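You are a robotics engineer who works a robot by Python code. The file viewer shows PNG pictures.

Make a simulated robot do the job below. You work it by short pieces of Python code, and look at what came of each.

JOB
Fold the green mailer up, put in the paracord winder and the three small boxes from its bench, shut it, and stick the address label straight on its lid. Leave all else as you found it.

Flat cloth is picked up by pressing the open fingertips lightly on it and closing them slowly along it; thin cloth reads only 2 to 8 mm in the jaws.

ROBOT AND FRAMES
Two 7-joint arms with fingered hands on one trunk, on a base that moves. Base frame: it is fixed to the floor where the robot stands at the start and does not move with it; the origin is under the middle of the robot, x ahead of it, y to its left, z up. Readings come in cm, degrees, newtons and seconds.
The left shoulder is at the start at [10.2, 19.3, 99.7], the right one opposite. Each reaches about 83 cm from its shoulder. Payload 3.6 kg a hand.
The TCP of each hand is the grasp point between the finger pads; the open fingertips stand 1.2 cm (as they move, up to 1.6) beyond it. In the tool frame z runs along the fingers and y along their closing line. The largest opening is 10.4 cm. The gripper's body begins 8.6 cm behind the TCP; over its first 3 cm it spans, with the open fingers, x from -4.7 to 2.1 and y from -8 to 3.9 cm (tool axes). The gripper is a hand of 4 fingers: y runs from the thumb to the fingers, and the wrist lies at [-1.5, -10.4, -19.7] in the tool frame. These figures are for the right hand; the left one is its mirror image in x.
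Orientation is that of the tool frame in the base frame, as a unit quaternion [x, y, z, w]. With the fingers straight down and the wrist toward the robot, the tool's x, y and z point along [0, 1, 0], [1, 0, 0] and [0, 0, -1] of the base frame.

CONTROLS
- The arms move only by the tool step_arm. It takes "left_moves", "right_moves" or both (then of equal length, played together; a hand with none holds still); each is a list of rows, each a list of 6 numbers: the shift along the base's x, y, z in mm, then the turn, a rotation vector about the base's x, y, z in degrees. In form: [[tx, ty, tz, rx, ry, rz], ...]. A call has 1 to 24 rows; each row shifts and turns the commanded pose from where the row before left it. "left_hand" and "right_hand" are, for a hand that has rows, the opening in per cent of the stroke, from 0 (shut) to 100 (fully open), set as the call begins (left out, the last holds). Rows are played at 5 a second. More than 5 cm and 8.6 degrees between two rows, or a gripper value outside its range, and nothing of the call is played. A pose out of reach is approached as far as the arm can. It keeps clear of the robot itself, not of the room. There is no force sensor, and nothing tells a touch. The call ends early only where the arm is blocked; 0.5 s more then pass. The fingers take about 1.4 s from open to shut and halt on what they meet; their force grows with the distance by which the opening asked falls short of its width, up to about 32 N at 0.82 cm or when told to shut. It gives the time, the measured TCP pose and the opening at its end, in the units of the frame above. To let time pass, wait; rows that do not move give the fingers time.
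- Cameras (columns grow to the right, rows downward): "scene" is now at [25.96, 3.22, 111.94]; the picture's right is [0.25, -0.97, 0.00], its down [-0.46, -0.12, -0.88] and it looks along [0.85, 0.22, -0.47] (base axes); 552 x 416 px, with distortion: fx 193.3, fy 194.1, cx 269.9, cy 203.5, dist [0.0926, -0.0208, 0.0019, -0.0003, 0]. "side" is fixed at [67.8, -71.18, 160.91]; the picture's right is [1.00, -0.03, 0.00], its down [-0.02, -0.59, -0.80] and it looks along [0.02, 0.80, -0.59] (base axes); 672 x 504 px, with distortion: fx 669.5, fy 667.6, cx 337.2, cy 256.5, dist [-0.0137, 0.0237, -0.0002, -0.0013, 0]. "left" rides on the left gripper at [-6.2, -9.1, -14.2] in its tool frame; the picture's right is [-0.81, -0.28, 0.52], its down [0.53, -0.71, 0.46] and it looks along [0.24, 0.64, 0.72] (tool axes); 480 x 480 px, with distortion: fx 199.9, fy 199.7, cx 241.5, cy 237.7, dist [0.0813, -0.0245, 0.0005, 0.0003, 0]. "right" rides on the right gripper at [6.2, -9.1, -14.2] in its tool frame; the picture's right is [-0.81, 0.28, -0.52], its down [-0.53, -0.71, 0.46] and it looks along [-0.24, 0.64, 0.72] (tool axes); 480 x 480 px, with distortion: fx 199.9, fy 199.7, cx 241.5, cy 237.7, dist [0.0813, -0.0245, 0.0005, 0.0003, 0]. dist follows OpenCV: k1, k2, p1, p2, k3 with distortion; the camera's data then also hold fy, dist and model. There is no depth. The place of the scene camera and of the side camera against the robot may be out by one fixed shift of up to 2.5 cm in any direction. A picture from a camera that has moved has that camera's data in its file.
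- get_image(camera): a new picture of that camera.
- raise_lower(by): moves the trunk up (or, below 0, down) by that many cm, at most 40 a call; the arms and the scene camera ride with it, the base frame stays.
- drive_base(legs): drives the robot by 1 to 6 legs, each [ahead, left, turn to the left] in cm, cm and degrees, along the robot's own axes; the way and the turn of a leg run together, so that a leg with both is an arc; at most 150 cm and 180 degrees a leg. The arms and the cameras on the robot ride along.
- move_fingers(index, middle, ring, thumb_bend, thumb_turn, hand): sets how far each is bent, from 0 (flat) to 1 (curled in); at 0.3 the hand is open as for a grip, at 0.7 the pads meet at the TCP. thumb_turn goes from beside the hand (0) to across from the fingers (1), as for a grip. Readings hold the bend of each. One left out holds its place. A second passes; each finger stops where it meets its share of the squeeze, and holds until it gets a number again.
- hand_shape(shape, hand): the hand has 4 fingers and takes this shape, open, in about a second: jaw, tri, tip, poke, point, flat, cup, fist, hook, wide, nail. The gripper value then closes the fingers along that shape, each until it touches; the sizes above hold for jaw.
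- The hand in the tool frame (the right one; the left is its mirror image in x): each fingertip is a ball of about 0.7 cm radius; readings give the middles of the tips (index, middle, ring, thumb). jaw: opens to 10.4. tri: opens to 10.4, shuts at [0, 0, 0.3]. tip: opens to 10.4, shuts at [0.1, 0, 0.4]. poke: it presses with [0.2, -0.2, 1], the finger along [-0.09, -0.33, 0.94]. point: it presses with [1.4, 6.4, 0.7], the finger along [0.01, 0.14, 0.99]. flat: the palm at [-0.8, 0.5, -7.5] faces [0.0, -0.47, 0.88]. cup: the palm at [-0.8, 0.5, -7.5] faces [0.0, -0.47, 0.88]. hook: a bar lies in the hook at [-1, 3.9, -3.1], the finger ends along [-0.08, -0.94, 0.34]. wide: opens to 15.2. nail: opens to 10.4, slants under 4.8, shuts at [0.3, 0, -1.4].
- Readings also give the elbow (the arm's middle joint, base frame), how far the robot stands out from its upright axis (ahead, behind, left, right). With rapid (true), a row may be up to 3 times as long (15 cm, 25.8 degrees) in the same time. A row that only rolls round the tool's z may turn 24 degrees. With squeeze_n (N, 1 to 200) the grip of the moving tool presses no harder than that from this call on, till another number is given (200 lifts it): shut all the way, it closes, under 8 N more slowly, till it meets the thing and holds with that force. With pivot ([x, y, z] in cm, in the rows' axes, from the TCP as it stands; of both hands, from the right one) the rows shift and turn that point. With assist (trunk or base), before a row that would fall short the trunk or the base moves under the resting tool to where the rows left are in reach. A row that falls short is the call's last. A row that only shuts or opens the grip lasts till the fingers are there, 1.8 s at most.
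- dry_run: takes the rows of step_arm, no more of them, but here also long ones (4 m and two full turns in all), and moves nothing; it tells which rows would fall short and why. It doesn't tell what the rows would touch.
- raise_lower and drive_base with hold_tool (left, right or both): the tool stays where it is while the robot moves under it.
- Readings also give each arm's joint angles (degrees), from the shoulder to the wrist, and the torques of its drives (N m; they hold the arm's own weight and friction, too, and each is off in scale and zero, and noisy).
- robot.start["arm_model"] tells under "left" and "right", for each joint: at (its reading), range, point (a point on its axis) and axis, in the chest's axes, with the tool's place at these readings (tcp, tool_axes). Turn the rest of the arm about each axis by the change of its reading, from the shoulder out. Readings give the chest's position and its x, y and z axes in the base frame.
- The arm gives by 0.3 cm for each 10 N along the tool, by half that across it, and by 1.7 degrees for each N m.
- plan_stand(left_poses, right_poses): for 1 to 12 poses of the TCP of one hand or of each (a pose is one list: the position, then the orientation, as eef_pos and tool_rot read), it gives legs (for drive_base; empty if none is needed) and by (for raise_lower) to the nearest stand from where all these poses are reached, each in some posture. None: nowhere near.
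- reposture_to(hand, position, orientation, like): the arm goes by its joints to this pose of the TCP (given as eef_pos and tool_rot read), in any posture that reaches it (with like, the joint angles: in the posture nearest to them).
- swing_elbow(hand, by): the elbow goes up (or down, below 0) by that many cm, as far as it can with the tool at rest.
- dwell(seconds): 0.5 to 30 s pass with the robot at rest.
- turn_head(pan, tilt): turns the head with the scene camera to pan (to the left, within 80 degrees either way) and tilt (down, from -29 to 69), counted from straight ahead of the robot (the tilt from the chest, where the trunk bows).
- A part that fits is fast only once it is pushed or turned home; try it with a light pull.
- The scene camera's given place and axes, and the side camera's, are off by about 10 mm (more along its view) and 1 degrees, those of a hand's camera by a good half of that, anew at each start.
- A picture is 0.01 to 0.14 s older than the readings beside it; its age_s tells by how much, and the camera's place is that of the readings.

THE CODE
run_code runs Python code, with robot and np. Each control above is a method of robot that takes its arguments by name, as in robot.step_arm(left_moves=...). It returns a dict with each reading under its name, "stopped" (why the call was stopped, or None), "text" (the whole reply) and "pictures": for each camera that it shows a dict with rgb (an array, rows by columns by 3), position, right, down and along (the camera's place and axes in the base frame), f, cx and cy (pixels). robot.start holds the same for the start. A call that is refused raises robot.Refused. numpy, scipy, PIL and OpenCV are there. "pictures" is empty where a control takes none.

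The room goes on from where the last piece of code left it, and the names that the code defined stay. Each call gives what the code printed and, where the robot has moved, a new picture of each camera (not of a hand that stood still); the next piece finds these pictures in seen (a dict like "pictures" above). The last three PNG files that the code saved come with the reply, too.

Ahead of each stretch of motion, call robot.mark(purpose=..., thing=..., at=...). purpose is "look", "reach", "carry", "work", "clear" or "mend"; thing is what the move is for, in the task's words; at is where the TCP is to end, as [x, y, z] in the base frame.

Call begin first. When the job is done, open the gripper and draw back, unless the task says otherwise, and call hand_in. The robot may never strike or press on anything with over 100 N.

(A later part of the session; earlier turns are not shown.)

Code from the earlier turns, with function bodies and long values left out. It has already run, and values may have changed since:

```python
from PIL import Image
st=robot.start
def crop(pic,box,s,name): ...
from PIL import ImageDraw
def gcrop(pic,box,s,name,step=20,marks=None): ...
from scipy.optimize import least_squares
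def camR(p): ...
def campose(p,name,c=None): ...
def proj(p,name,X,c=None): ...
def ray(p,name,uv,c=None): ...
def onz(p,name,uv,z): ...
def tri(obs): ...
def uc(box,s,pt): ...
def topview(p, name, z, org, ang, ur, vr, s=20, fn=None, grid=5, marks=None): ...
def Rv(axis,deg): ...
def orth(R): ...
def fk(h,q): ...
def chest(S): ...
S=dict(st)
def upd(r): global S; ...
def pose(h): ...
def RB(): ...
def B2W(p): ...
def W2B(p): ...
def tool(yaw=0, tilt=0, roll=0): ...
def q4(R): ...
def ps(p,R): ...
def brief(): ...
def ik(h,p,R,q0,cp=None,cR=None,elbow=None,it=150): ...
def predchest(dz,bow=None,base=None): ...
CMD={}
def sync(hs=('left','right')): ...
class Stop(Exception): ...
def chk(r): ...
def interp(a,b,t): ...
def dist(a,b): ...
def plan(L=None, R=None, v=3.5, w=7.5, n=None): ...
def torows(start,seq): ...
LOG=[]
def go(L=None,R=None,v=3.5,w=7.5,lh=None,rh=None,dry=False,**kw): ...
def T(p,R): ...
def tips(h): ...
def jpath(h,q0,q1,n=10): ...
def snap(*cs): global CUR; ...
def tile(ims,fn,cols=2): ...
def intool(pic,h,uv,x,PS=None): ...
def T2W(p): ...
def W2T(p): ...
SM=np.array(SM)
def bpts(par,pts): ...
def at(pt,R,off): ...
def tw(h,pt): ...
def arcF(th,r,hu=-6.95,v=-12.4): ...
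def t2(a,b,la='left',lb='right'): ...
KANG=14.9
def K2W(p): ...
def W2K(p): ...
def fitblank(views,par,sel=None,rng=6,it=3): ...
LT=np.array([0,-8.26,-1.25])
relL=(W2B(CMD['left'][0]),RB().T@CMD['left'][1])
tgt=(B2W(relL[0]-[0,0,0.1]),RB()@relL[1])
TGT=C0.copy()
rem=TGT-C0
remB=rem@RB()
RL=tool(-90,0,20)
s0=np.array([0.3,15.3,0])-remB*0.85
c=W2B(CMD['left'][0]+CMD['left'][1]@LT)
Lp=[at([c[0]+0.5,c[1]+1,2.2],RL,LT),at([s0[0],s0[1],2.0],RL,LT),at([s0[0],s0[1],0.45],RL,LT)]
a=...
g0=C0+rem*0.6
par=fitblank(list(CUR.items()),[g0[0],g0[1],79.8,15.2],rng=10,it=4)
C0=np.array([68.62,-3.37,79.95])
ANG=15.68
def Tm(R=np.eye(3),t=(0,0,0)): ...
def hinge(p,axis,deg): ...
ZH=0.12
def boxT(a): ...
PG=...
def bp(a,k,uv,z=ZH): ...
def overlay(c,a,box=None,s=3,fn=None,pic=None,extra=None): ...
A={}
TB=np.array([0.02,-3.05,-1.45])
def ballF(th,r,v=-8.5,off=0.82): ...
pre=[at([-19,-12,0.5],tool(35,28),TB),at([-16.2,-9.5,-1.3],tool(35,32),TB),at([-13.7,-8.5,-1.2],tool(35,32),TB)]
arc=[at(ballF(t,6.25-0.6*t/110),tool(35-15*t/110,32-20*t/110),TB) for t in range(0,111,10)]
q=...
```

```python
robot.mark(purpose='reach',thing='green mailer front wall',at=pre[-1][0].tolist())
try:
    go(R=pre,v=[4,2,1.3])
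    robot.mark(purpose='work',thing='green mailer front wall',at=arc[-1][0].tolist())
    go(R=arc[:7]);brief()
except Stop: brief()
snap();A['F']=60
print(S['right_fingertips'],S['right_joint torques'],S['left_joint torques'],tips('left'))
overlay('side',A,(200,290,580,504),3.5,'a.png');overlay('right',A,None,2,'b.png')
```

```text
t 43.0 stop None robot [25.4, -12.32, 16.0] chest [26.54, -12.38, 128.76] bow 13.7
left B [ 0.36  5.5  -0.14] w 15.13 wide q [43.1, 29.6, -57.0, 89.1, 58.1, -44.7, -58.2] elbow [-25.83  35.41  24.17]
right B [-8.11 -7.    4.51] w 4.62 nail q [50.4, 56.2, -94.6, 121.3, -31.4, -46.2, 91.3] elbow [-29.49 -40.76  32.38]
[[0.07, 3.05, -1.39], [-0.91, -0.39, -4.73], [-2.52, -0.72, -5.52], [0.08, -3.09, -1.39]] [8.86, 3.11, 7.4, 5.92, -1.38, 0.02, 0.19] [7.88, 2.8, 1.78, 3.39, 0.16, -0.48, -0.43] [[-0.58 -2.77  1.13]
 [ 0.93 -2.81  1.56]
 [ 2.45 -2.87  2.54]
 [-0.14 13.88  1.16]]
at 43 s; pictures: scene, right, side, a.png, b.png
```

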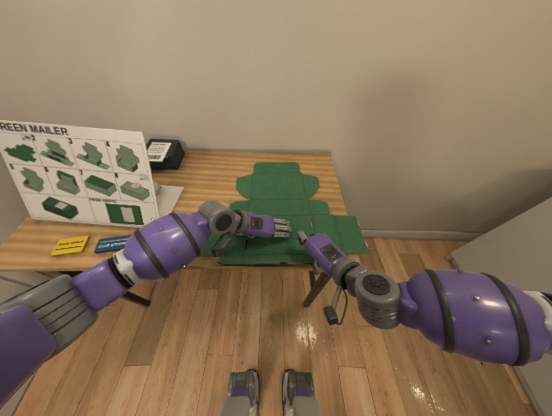

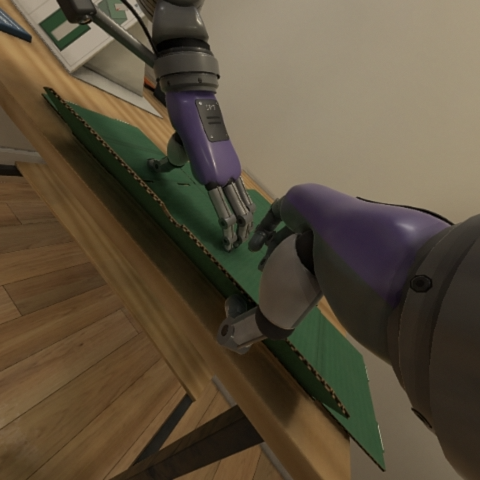

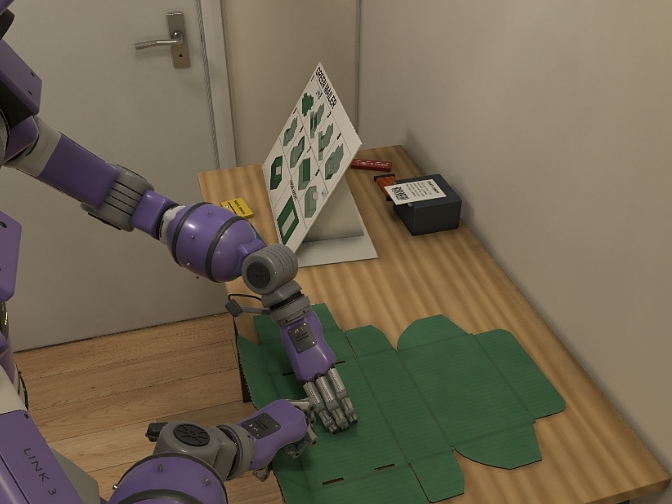

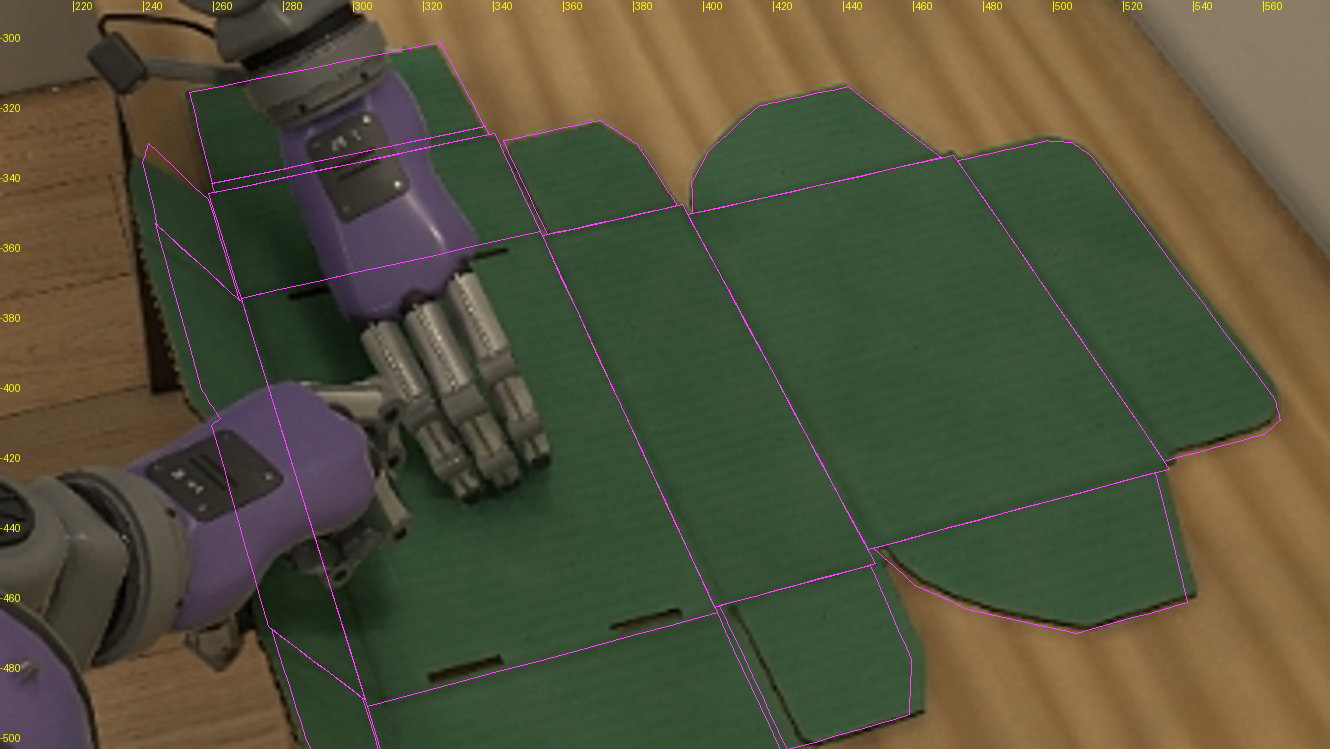

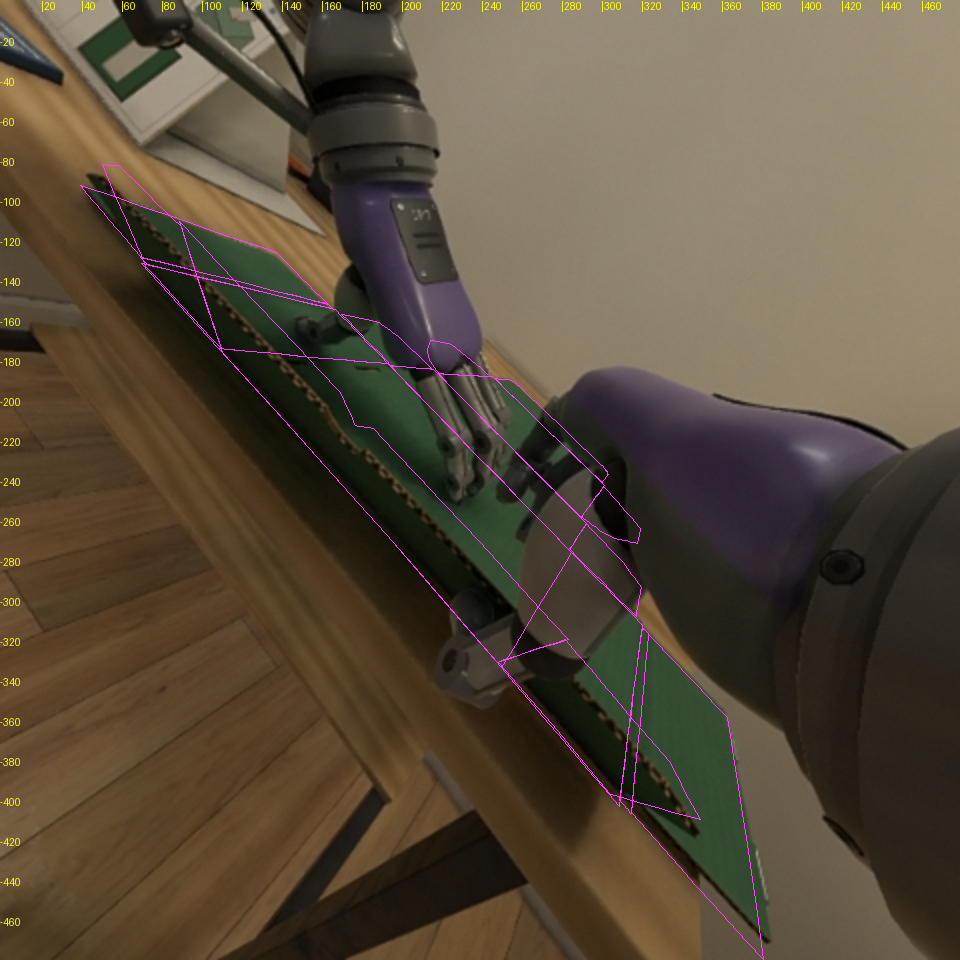

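```python
par=fitblank([(c,CUR[c]) for c in ['side','scene','left']],[C0[0],C0[1],79.8,ANG+1],sel=SM[:,0]>6.5)
C0=np.array([par[0],par[1],79.95]);ANG=par[3]
print('ball',W2B(tw('right',TB)))
a=CMD['left']
arc=[at(ballF(t,r,v),tool(y,ti),TB) for t,r,v,y,ti in [(62,5.9,-8.3,25,20),(72,5.85,-8,24,18),(82,5.8,-7.7,23,16),(92,5.7,-7.5,22,14),(102,5.65,-7.5,21,12),(110,5.6,-7.5,20,11),(116,5.6,-7.5,20,10)]]
try:
    go(L=[(a[0]-[0,0,0.3],a[1])],R=arc);brief()
except Stop: brief()
snap();A['F']=115
print(S['right_fingertips'],S['right_joint torques'],S['left_joint torques'],tips('left'))
overlay('side',A,(200,290,580,504),3.5,'a.png');overlay('right',A,None,2,'b.png');overlay('left',A,None,2,'c.png')
```

```text
fit [69.03 -3.46 79.9  16.91] 0.15 [91, 91, 31]
ball [-11.67  -8.06   4.75]
t 44.9 stop None robot [25.39, -12.32, 15.9] chest [26.5, -12.37, 128.75] bow 13.7
left B [ 0.09  5.67 -0.39] w 15.17 wide q [43.1, 29.4, -57.0, 88.2, 59.1, -44.2, -59.0] elbow [-25.37  36.04  24.2 ]
right B [-2.98 -6.3   4.83] w 4.61 nail q [65.0, 48.8, -96.1, 115.2, 0.2, -50.7, 79.3] elbow [-24.76 -37.04  33.39]
[[0.07, 3.05, -1.39], [-0.91, -0.39, -4.73], [-2.52, -0.72, -5.52], [0.22, -3.09, -1.52]] [12.07, 2.54, 7.34, 1.41, -1.28, -0.23, 0.0] [7.77, 1.75, 1.07, 3.67, 0.19, -0.94, -0.47] [[-1.16 -2.59  0.98]
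 [ 0.54 -2.63  1.39]
 [ 2.06 -2.71  2.36]
 [-0.48 14.13  0.92]]
at 45 s; pictures: scene, right, side, a.png, b.png, c.png
```

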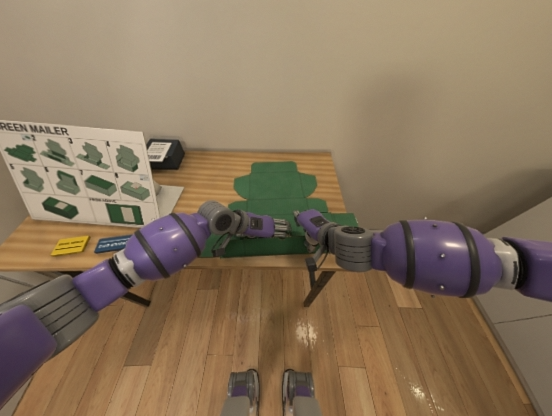

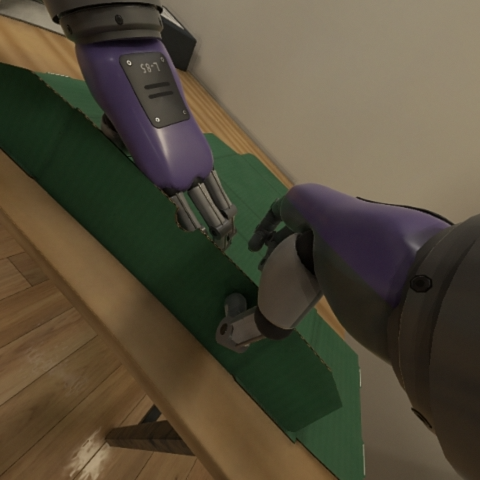

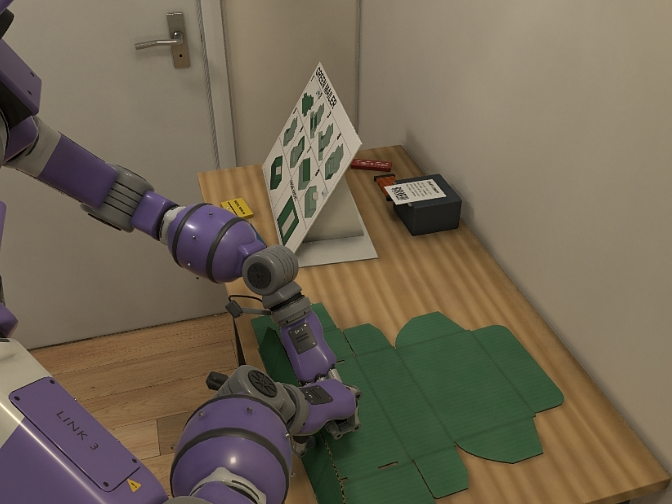

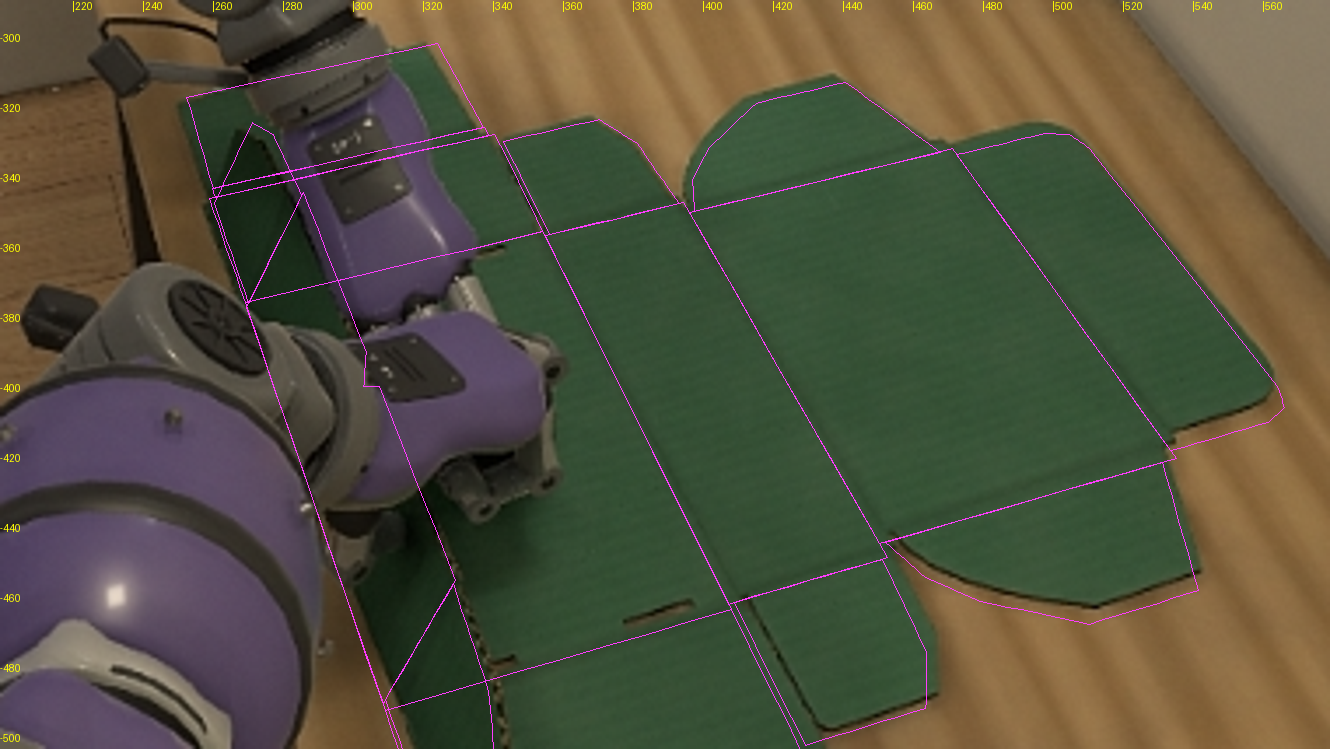

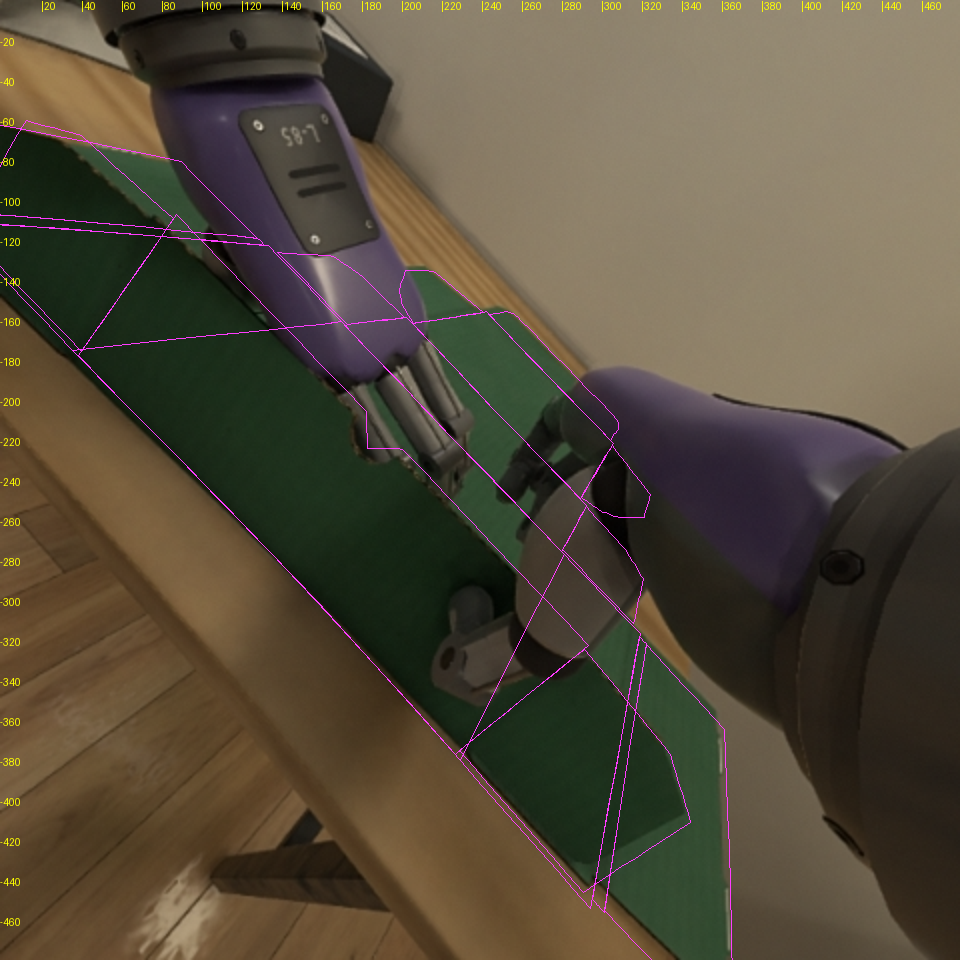

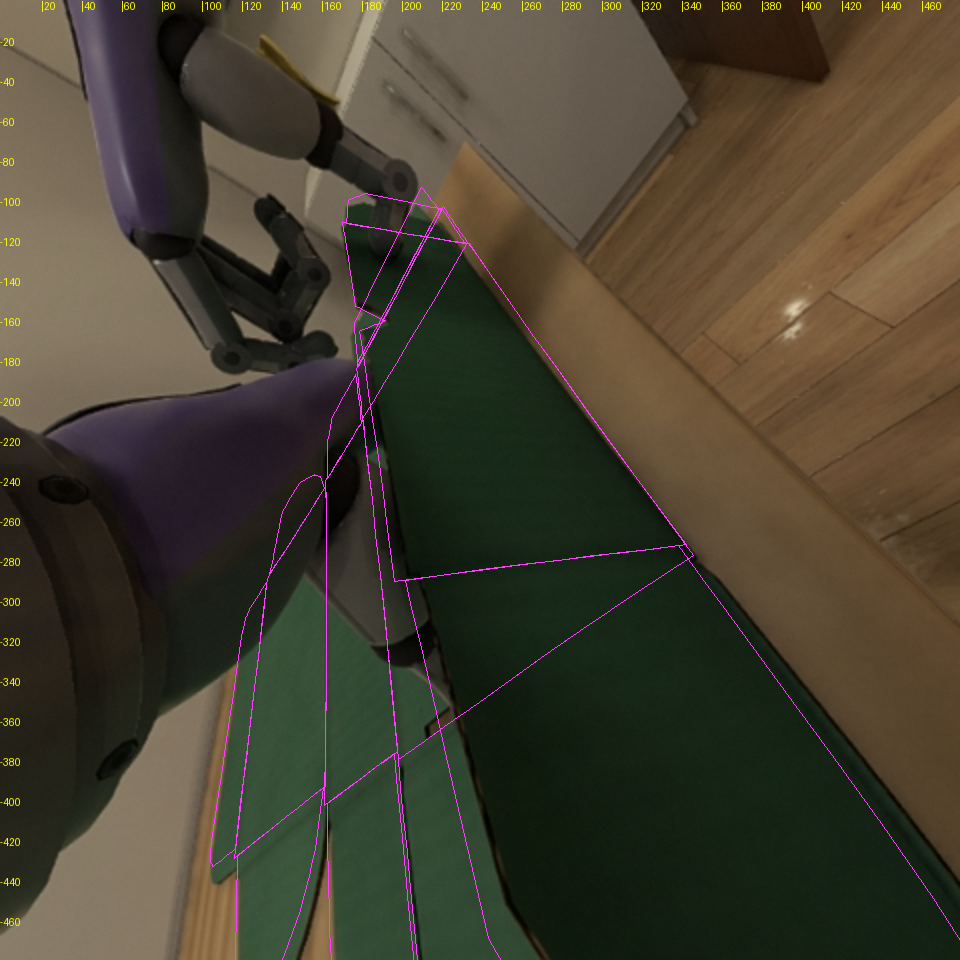

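```python
par=fitblank([(c,CUR[c]) for c in ['side','scene','left']],[C0[0]+0.2,C0[1],79.8,ANG+2],sel=SM[:,0]>6.5)
C0=np.array([par[0],par[1],79.95]);ANG=par[3]
print('ball',W2B(tw('right',TB)))
try:
    go(R=[at(ballF(t,r,v),tool(y,ti),TB) for t,r,v,y,ti in [(100,5.7,-7.7,18,11),(85,5.8,-7.7,18,12),(70,5.9,-7.7,18,13),(60,6.0,-7.7,18,14)]]);brief()
except Stop: brief()
snap();A['F']=85
print(S['right_fingertips'],S['right_joint torques'],S['left_joint torques'],tips('left'))
overlay('side',A,(200,290,580,504),3.5,'a.png');overlay('right',A,None,2,'b.png');overlay('left',A,None,2,'c.png')
```

```text
fit [69.32 -3.21 79.85 18.73] 0.18 [94, 91, 28]
ball [-6.63 -7.34  5.73]
t 46.2 stop None robot [25.4, -12.32, 16.0] chest [26.51, -12.36, 128.79] bow 13.6
left B [-0.16  5.51 -0.45] w 15.17 wide q [42.8, 29.5, -57.0, 88.3, 59.1, -43.8, -59.2] elbow [-24.92  36.62  24.19]
right B [-7.99 -6.64  4.53] w 4.54 nail q [56.6, 52.7, -96.3, 121.5, -15.6, -53.9, 86.4] elbow [-29.59 -38.05  32.74]
[[0.07, 3.05, -1.39], [-0.91, -0.39, -4.73], [-2.52, -0.72, -5.52], [0.08, -2.99, -1.56]] [8.09, 3.22, 4.64, 4.35, -0.62, 0.05, 0.06] [8.04, 2.65, 1.76, 3.53, -0.14, -0.54, -0.45] [[-1.62 -2.65  0.98]
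 [ 0.01 -2.79  1.35]
 [ 1.52 -2.92  2.33]
 [-0.36 13.93  0.93]]
at 46 s; pictures: scene, right, side, a.png, b.png, c.png
```

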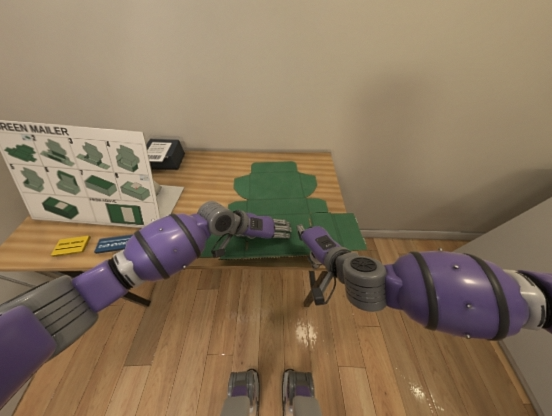

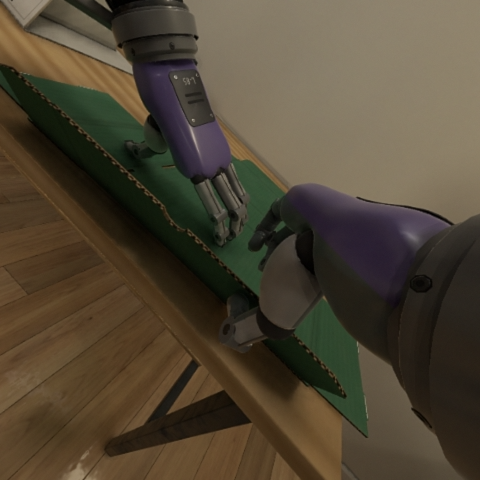

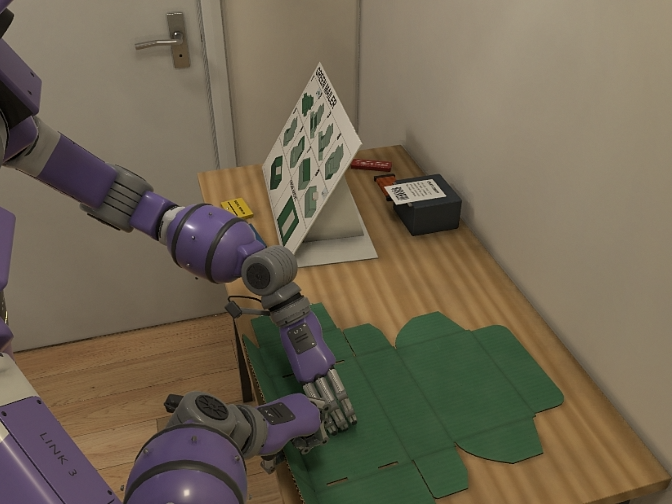

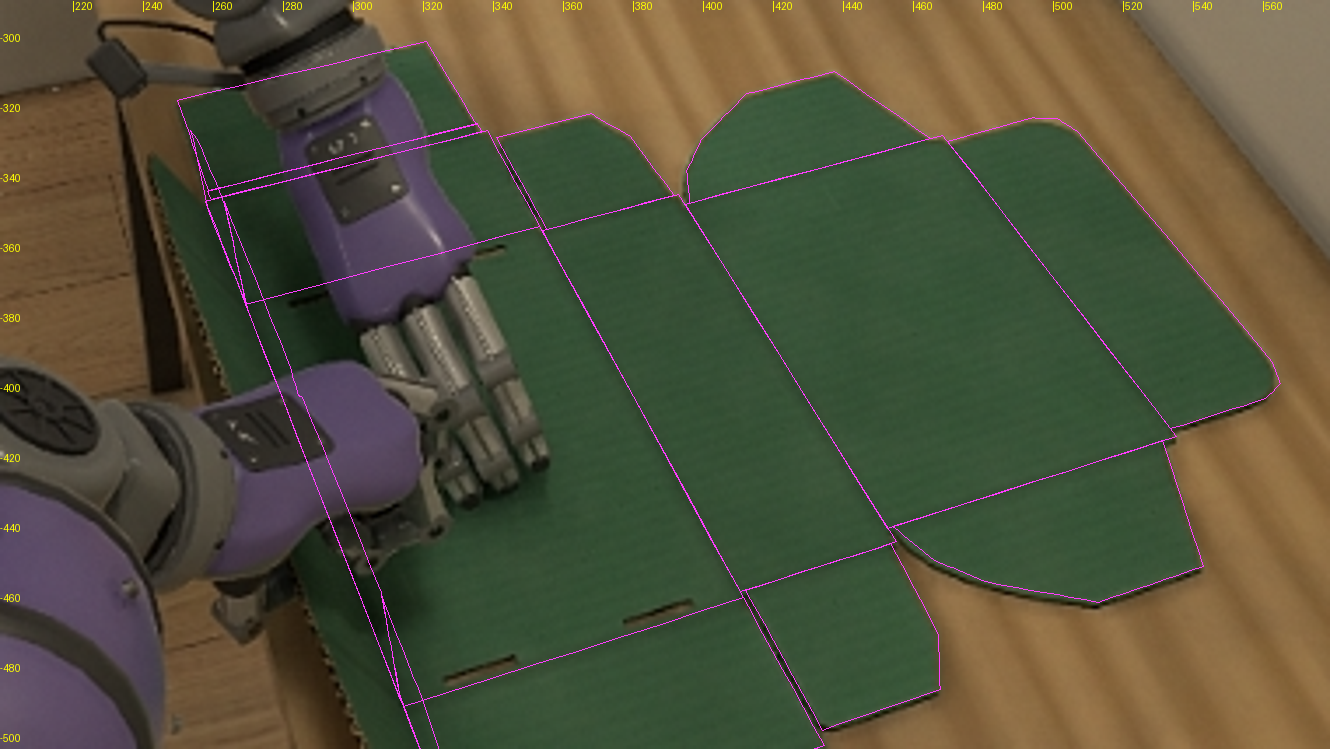

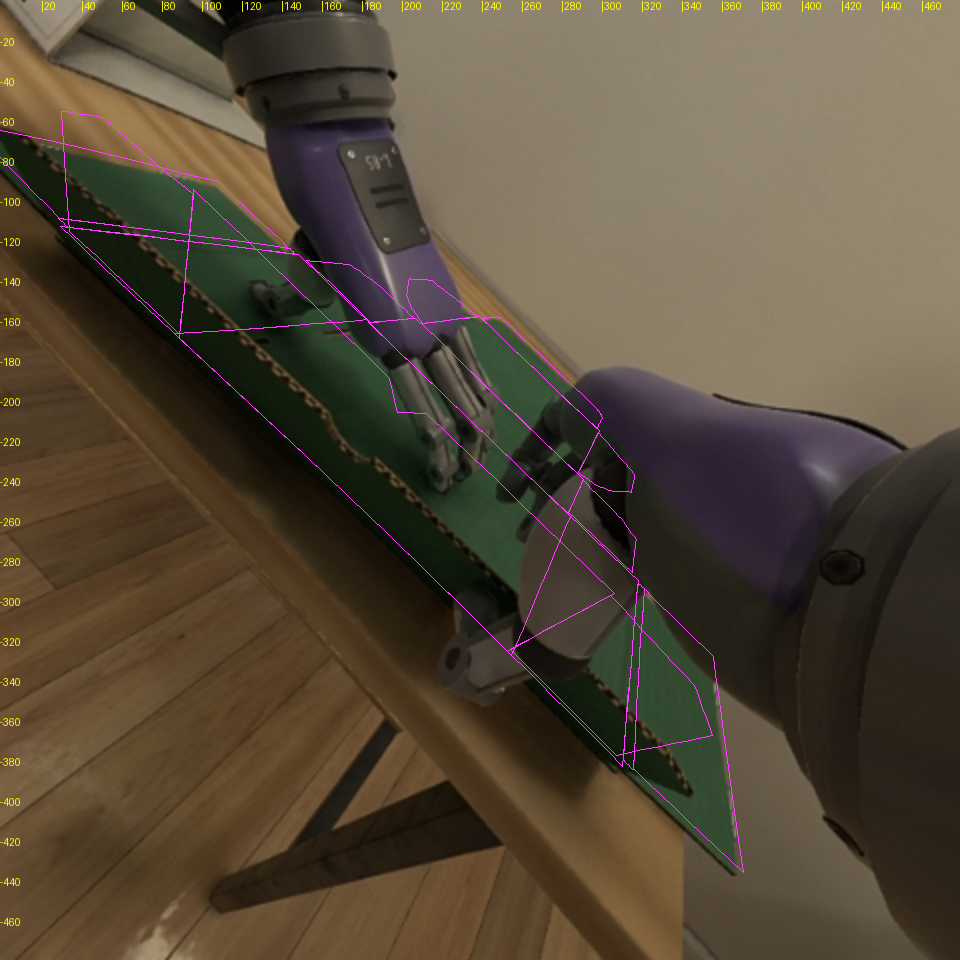

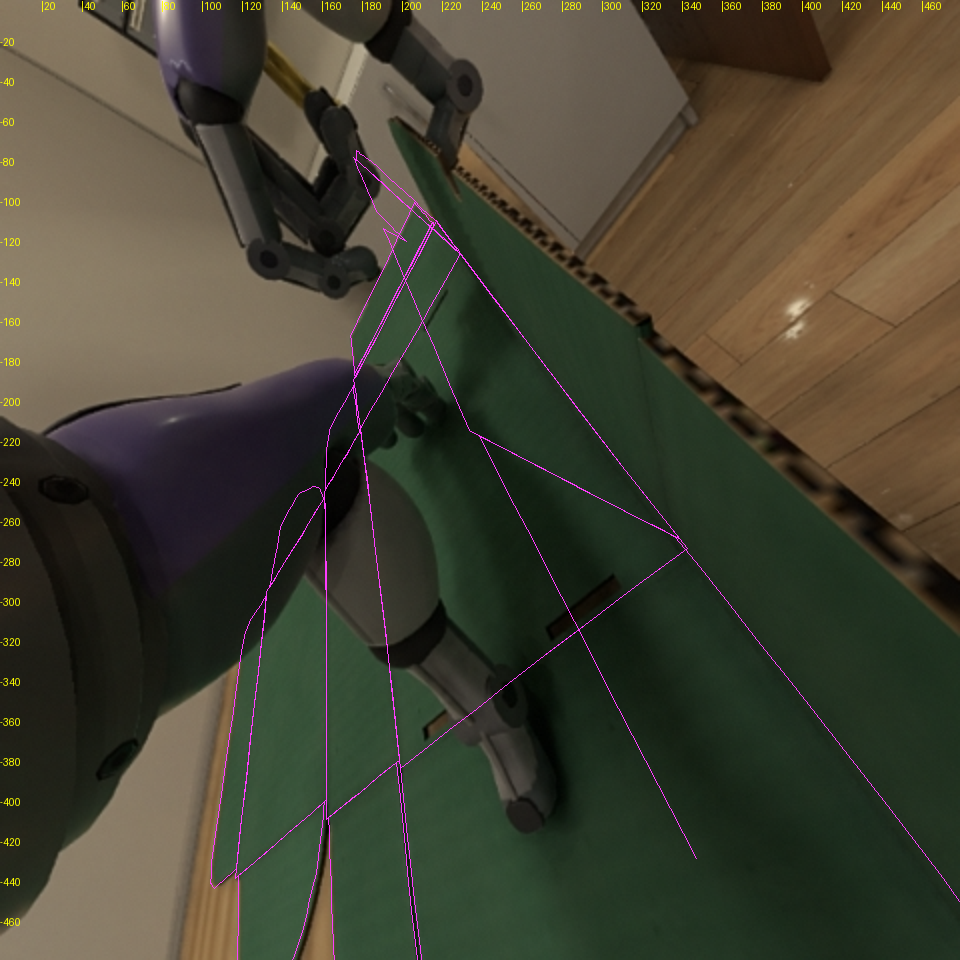

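```python
def fitang(a,keys,obs,pose_=False):
    # obs: (cam, panel, (u,v) on blank, pixel) or (cam,panel,((u,v),(u,v)),pixel) for a point on an edge
    global C0,ANG
    sv=(C0.copy(),ANG)
    def res(x):
        global C0,ANG
        b=dict(a);b.update(zip(keys,x[:len(keys)]))
        if pose_: C0=np.array([x[-3],x[-2],sv[0][2]]);ANG=x[-1]
        r=[]
        for c,k,uv,px in obs:
            if np.ndim(uv)==1: r+=list(proj(CUR[c],c,B2W(bp(b,k,uv)))[0]-px)
            else:
                X=B2W(bp(b,k,uv));t,d=ray(CUR[c],c,px);n=np.cross(X[0]-t,X[1]-t);r.append(d[0]@n/np.linalg.norm(n)*CUR[c]['f'])
        return np.array(r)
    x0=[a.get(k,0) for k in keys]+([C0[0],C0[1],ANG] if pose_ else [])
    s=least_squares(res,x0);res(s.x)
    a.update(zip(keys,s.x[:len(keys)].round(1)));print(dict(zip(keys,s.x.round(1))),s.x[len(keys):],'res',s.fun.round(1))
FE=((-14.6,-11),(-14.6,11))
fitang(A,['F'],[('left','F',(-14.6,1),(322,160)),('right','F',(-14.6,1),(163,206)),('right','F',(-14.6,-1),(187,230))])
try:
    go(R=[at(ballF(t,r,v),tool(y,ti),TB) for t,r,v,y,ti in [(48,6.1,-7.7,18,16),(36,6.2,-7.7,18,18)]],v=1)
except Stop: brief()
snap()
print(S['right_joint torques'],S['left_joint torques'])
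overlay('right',A,None,2,'b.png');overlay('left',A,None,2,'c.png')
```

```text
{'F': np.float64(50.3)} [] res [-72.9 -97.6 -14.7  11.  -16.6   7.9]
[6.29, 4.23, 4.3, 4.4, -0.58, -0.17, 0.05] [8.59, 2.34, 1.94, 2.94, -0.11, -0.6, -0.47]
at 47 s; pictures: scene, right, side, b.png, c.png
```

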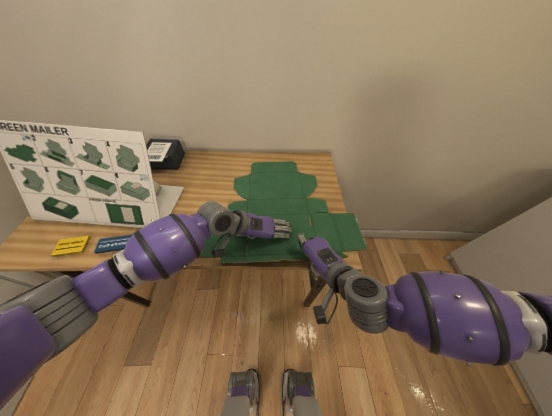

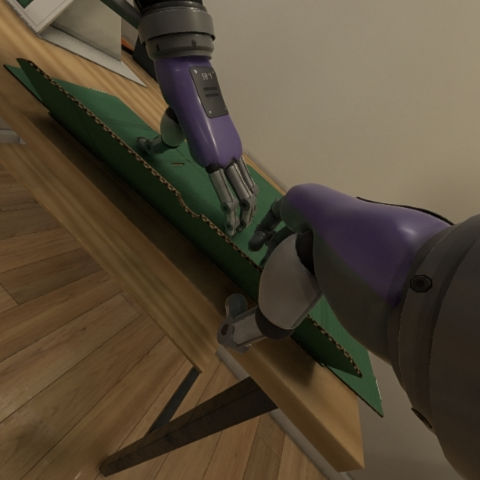

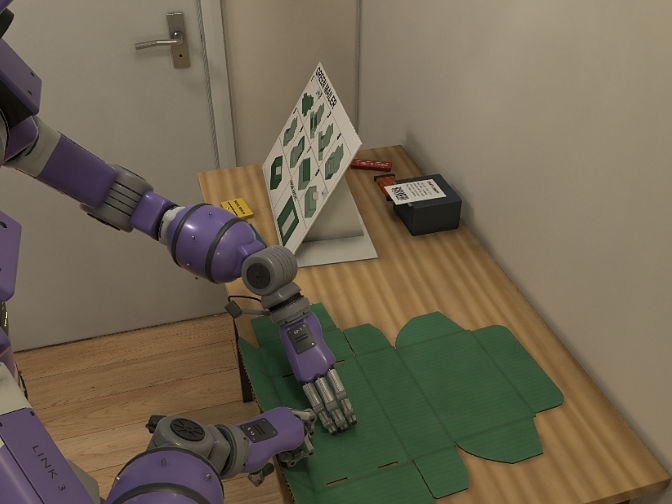

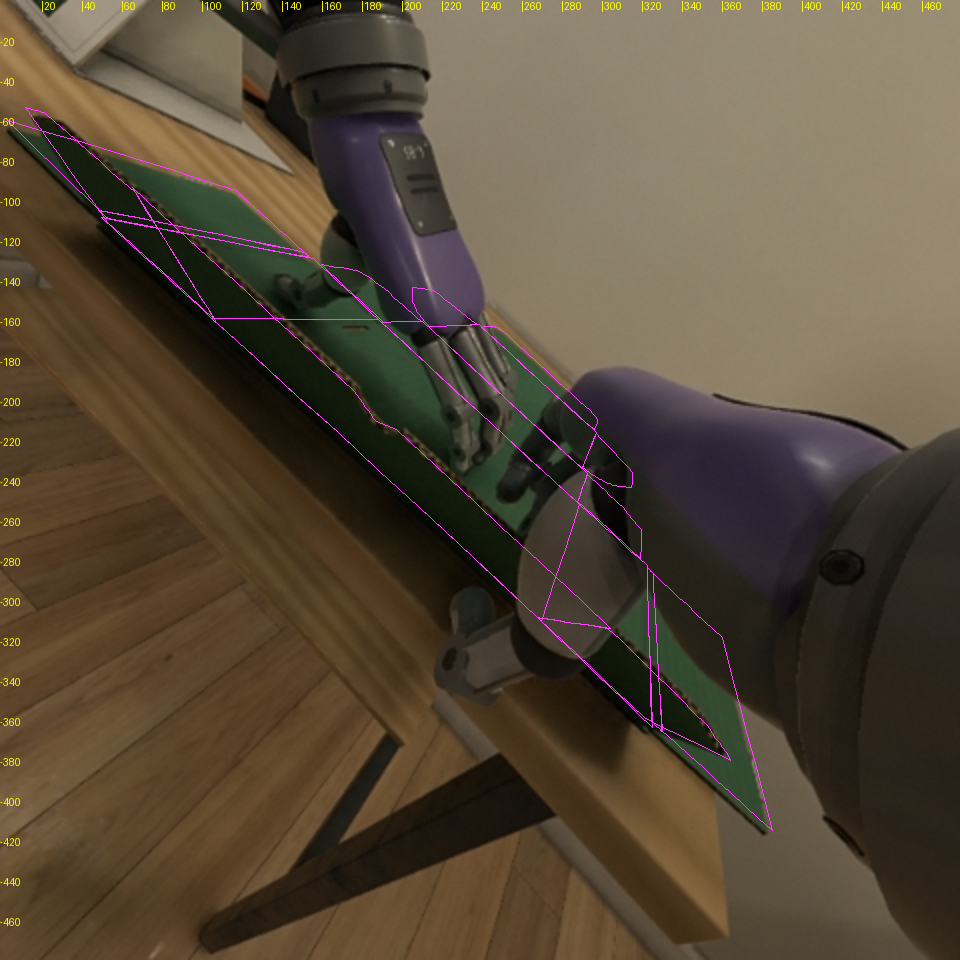

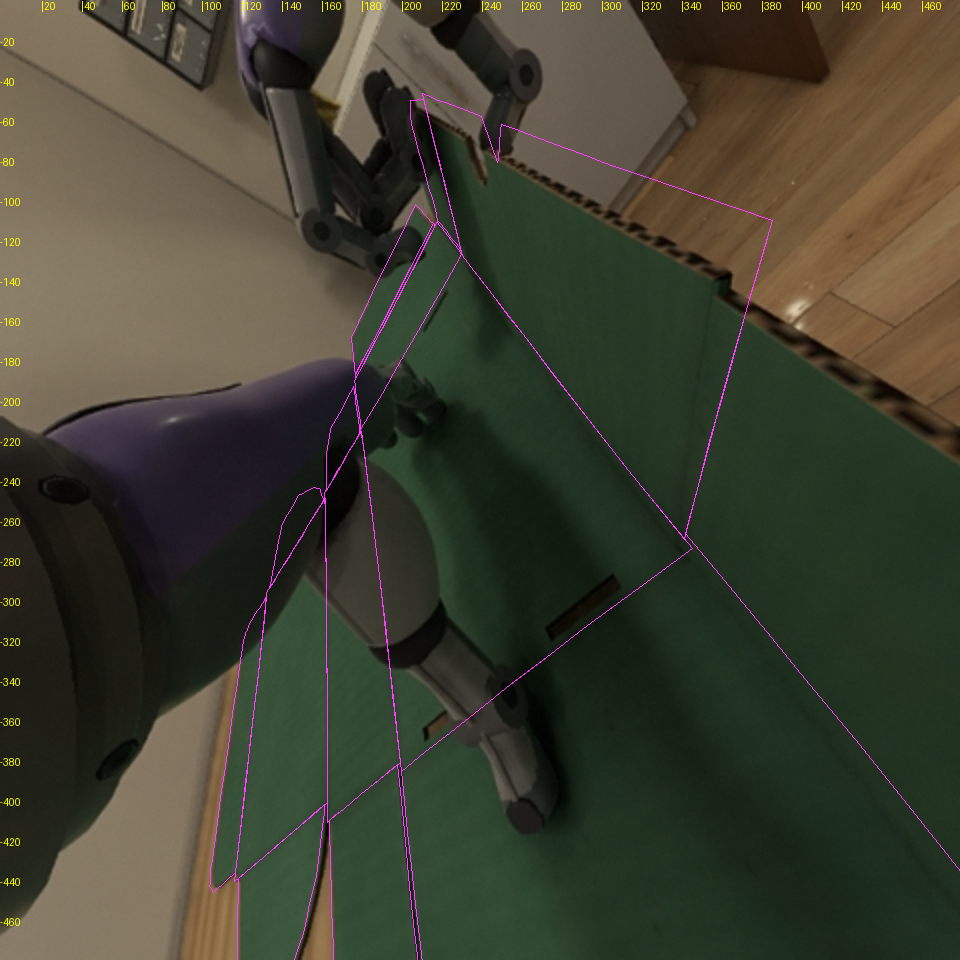

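```python
fitang(A,['F'],[('left','F',(-14.6,11.2),(360,138)),('right','F',(-14.6,1),(177,191)),('right','F',(-14.6,-1),(200,215))])
def gravreg(h,D):
    q=D[h+'_joint angles'];p,R,pts,ax=fk(h,q);cp,cR=chest(D);up=cR.T@np.array([0,0,1.])
    cols=[]
    def pm(x,n): # unit weight (N) at x loading the first n joints
        return np.array([ax[i]@np.cross((x-pts[i])/100,up) if i<n else 0 for i in range(7)])
    sg=1 if h=='right' else -1
    cols=[pm(pts[3],3),pm(pts[5],5),pm(p+R@np.array([-1.0*sg,-5,-12]),7),pm(p+R@np.array([6.2*sg,-9.1,-14.2]),7)]
    J=np.array([np.cross(ax[i],(p-pts[i])/100) for i in range(7)])@cR.T
    return np.array(cols).T,J
print(len(LOG))
for h in ['right','left']:
    print(h)
    for i,D in enumerate([st]+LOG):
        G,J=gravreg(h,D);print(i,D['t'],np.array(D[h+'_joint torques']),(G@[22,10,8,0.5]).round(1))
```

```text
{'F': np.float64(55.9)} [] res [ -3.2 -15.2   7.2  -1.4   4.6  -6.6]
17
right
0 0.0 [10.94  0.76  5.65 -2.7  -0.64 -0.1   0.09] [10.5  0.6  5.  -2.6 -0.4  0.   0. ]
1 5.9 [ 7.79 -0.09  5.93 -2.68 -0.46  0.47  0.04] [ 8.2 -0.6  4.7 -2.4 -0.4  0.4  0.1]
2 20.2 [ 4.79  5.99  3.73  5.03 -0.46 -0.05  0.05] [ 4.6  5.3  3.   4.5 -0.3  0.1  0.1]
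3 21.9 [ 4.11  6.33  3.5   4.69 -0.58  0.06  0.07] [ 4.6  5.3  3.   4.5 -0.3  0.1  0.1]
4 23.7 [ 7.86  0.86  4.85  4.65 -0.73  0.01  0.07] [ 8.1  0.6  4.2  4.3 -0.4  0.2  0.1]
5 24.9 [ 8.13  2.01  4.42  4.07 -0.56 -0.11 -0.02] [ 7.9  1.3  4.1  4.2 -0.4  0.1  0.1]
6 25.5 [ 6.81  2.12  3.3   2.24 -0.26 -0.17 -0.03] [ 7.9  1.3  4.1  4.2 -0.4  0.1  0.1]
7 26.6 [ 8.59  2.16  5.02  3.   -0.8   0.13  0.02] [ 8.1  1.2  4.2  4.2 -0.4  0.1  0.1]
8 28.1 [ 8.56  2.39  5.18  4.53 -0.57  0.04  0.04] [ 8.4  1.3  4.4  4.1 -0.4  0.2  0.1]
9 31.2 [ 1.51  9.09  3.08  3.27 -0.21 -0.29 -0.02] [ 2.1  8.4  2.5  3.1 -0.1 -0.   0.1]
10 33.9 [ 2.05 10.14  2.84  3.45 -0.31 -0.21  0.09] [ 2.1  8.4  2.5  3.1 -0.1 -0.   0.1]
11 36.2 [ 0.93  8.92  2.92  3.17 -0.2  -0.23  0.04] [ 2.1  8.4  2.5  3.1 -0.1 -0.   0.1]
12 38.5 [ 1.82  9.79  2.82  3.5  -0.29 -0.19  0.14] [ 2.1  8.4  2.5  3.1 -0.1 -0.   0.1]
13 41.0 [ 5.36  4.81  4.23  4.35 -0.49 -0.7   0.02] [ 5.3  4.6  2.9  4.  -0.3 -0.3  0.1]
14 43.0 [ 8.86  3.11  7.4   5.92 -1.38  0.02  0.19] [ 6.5  3.9  3.8  4.1 -0.4  0.   0.1]
15 44.9 [12.07  2.54  7.34  1.41 -1.28 -0.23  0.  ] [ 9.2  2.4  5.   3.2 -0.4  0.2  0.1]
16 46.2 [ 8.09  3.22  4.64  4.35 -0.62  0.05  0.06] [ 7.5  3.2  4.2  3.9 -0.4  0.1  0.1]
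17 47.5 [ 6.29  4.23  4.3   4.4  -0.58 -0.17  0.05] [ 6.6  3.6  3.7  4.2 -0.5  0.   0.1]
left
0 0.0 [ 6.42 11.24  4.07 -3.26 -0.15  0.68 -0.14] [ 3.7 10.   3.9 -2.2 -0.2  0.4  0. ]
1 5.9 [12.03  5.83  5.06 -4.05 -0.04  0.77 -0.07] [ 8.2  5.6  5.5 -2.9  0.1  0.4  0. ]
2 20.2 [12.82  3.61  2.65  3.54 -0.11  0.28 -0.22] [12.6  2.8  4.7  3.6  0.4  0.2  0. ]
3 21.9 [12.49  0.4   2.7   4.63  0.19  0.14 -0.09] [12.1  1.3  4.8  3.9  0.3  0.3  0. ]
4 23.7 [14.89  3.54  3.6   3.37 -0.24  0.38 -0.35] [12.7  2.9  4.7  3.5  0.4  0.2  0. ]
5 24.9 [13.08  3.48  3.14  3.19 -0.11  0.35 -0.4 ] [12.7  2.9  4.7  3.5  0.4  0.2  0. ]
6 25.5 [13.12  3.17  3.45  3.19  0.08  0.21 -0.38] [12.7  2.9  4.7  3.5  0.4  0.2  0. ]
7 26.6 [13.41  3.2   3.9   3.03  0.06  0.32 -0.29] [12.7  2.8  4.7  3.5  0.4  0.2  0. ]
8 28.1 [13.35  2.9   3.02  3.71  0.    0.18 -0.26] [12.7  2.9  4.7  3.5  0.4  0.2  0. ]
9 31.2 [13.04  2.92  3.46  4.86  0.17  0.38 -0.19] [11.2  3.7  4.8  3.6  0.3  0.3  0. ]
10 33.9 [10.48 -2.35  2.68  6.15  0.19  0.37 -0.23] [ 9.1 -0.9  3.7  4.9  0.1  0.4  0. ]
11 36.2 [12.42  4.21  4.14  4.88  0.11  0.31 -0.16] [11.3  3.1  4.8  3.7  0.3  0.3  0. ]
12 38.5 [10.24  0.71  2.45  6.22  0.12  0.13 -0.14] [10.1  1.2  4.4  4.3  0.2  0.4  0. ]
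13 41.0 [10.44  1.75  2.68  4.94  0.08  0.1  -0.23] [10.1  1.2  4.4  4.3  0.2  0.4  0. ]
14 43.0 [ 7.88  2.8   1.78  3.39  0.16 -0.48 -0.43] [10.1  1.2  4.4  4.3  0.2  0.4  0. ]
15 44.9 [ 7.77  1.75  1.07  3.67  0.19 -0.94 -0.47] [10.1  1.2  4.4  4.3  0.2  0.4  0. ]
16 46.2 [ 8.04  2.65  1.76  3.53 -0.14 -0.54 -0.45] [10.1  1.2  4.4  4.3  0.2  0.4  0. ]
17 47.5 [ 8.59  2.34  1.94  2.94 -0.11 -0.6  -0.47] [10.1  1.2  4.4  4.3  0.2  0.4  0. ]
at 47 s; pictures: none, as the robot has not moved
```

```python
A['F']=54
RL=tool(-90,0,3)
c=W2B(CMD['left'][0]+CMD['left'][1]@LT)
robot.mark(purpose='work',thing='green mailer front wall',at=at(ballF(150,5.6,-7.5,1.25),tool(12,8),TB)[0].tolist())
Lp=[at([c[0]+0.5,c[1],1.9],tool(-90,0,16),LT),at([3.2,14,1.8],RL,LT),at([3.3,14,-0.05],RL,LT)]
Rp=[at(ballF(t,6.1,-7.7),tool(16,16),TB) for t in (40,46,50)]
arc=[at(ballF(t,r,-7.5,o),tool(y,ti),TB) for t,r,o,y,ti in [(62,5.95,.85,15,15),(76,5.85,.85,14,13),(90,5.75,.9,13,11),(102,5.7,1.0,12,10),(113,5.65,1.1,12,9),(124,5.6,1.15,12,8),(134,5.6,1.2,12,8),(143,5.6,1.2,12,8),(151,5.6,1.2,12,8)]]
try:
    go(L=Lp,R=Rp,v=[2,3,1.0]);print(tips('left'),S['left_joint torques'])
    go(R=arc);brief()
except Stop: brief()
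snap();A['F']=148
print(S['right_fingertips'],S['right_joint torques'],S['left_joint torques'],tips('left'))
overlay('side',A,(200,290,580,504),3.5,'a.png');overlay('right',A,None,2,'b.png');overlay('left',A,None,2,'c.png')
```

```text
[[ 2.77 -2.77  0.81]
 [ 4.5  -2.92  1.01]
 [ 6.23 -2.87  1.38]
 [ 3.45 13.99  0.88]] [10.64, 0.66, 1.92, 2.91, -0.3, 0.22, -0.22]
t 51.3 stop None robot [25.39, -12.32, 15.9] chest [26.39, -12.42, 128.86] bow 13.6
left B [ 3.55  5.55 -0.54] w 15.24 wide q [53.8, 19.5, -54.4, 64.3, 76.0, -57.9, -66.5] elbow [-19.81  31.32  25.86]
right B [-0.22 -6.67  3.46] w 4.52 nail q [65.4, 43.9, -94.1, 107.0, 4.6, -52.2, 80.3] elbow [-24.45 -34.61  32.73]
[[0.07, 3.05, -1.39], [-0.91, -0.39, -4.73], [-2.52, -0.72, -5.52], [0.07, -2.97, -1.57]] [10.78, 2.24, 5.58, 0.03, -0.85, -0.09, -0.04] [9.39, 1.97, 1.18, 2.05, -0.4, -0.43, -0.22] [[ 2.93 -2.71  1.03]
 [ 4.76 -2.76  1.04]
 [ 6.33 -2.8   1.49]
 [ 3.56 13.98  0.9 ]]
at 51 s; pictures: scene, right, left, side, a.png, b.png, c.png
```

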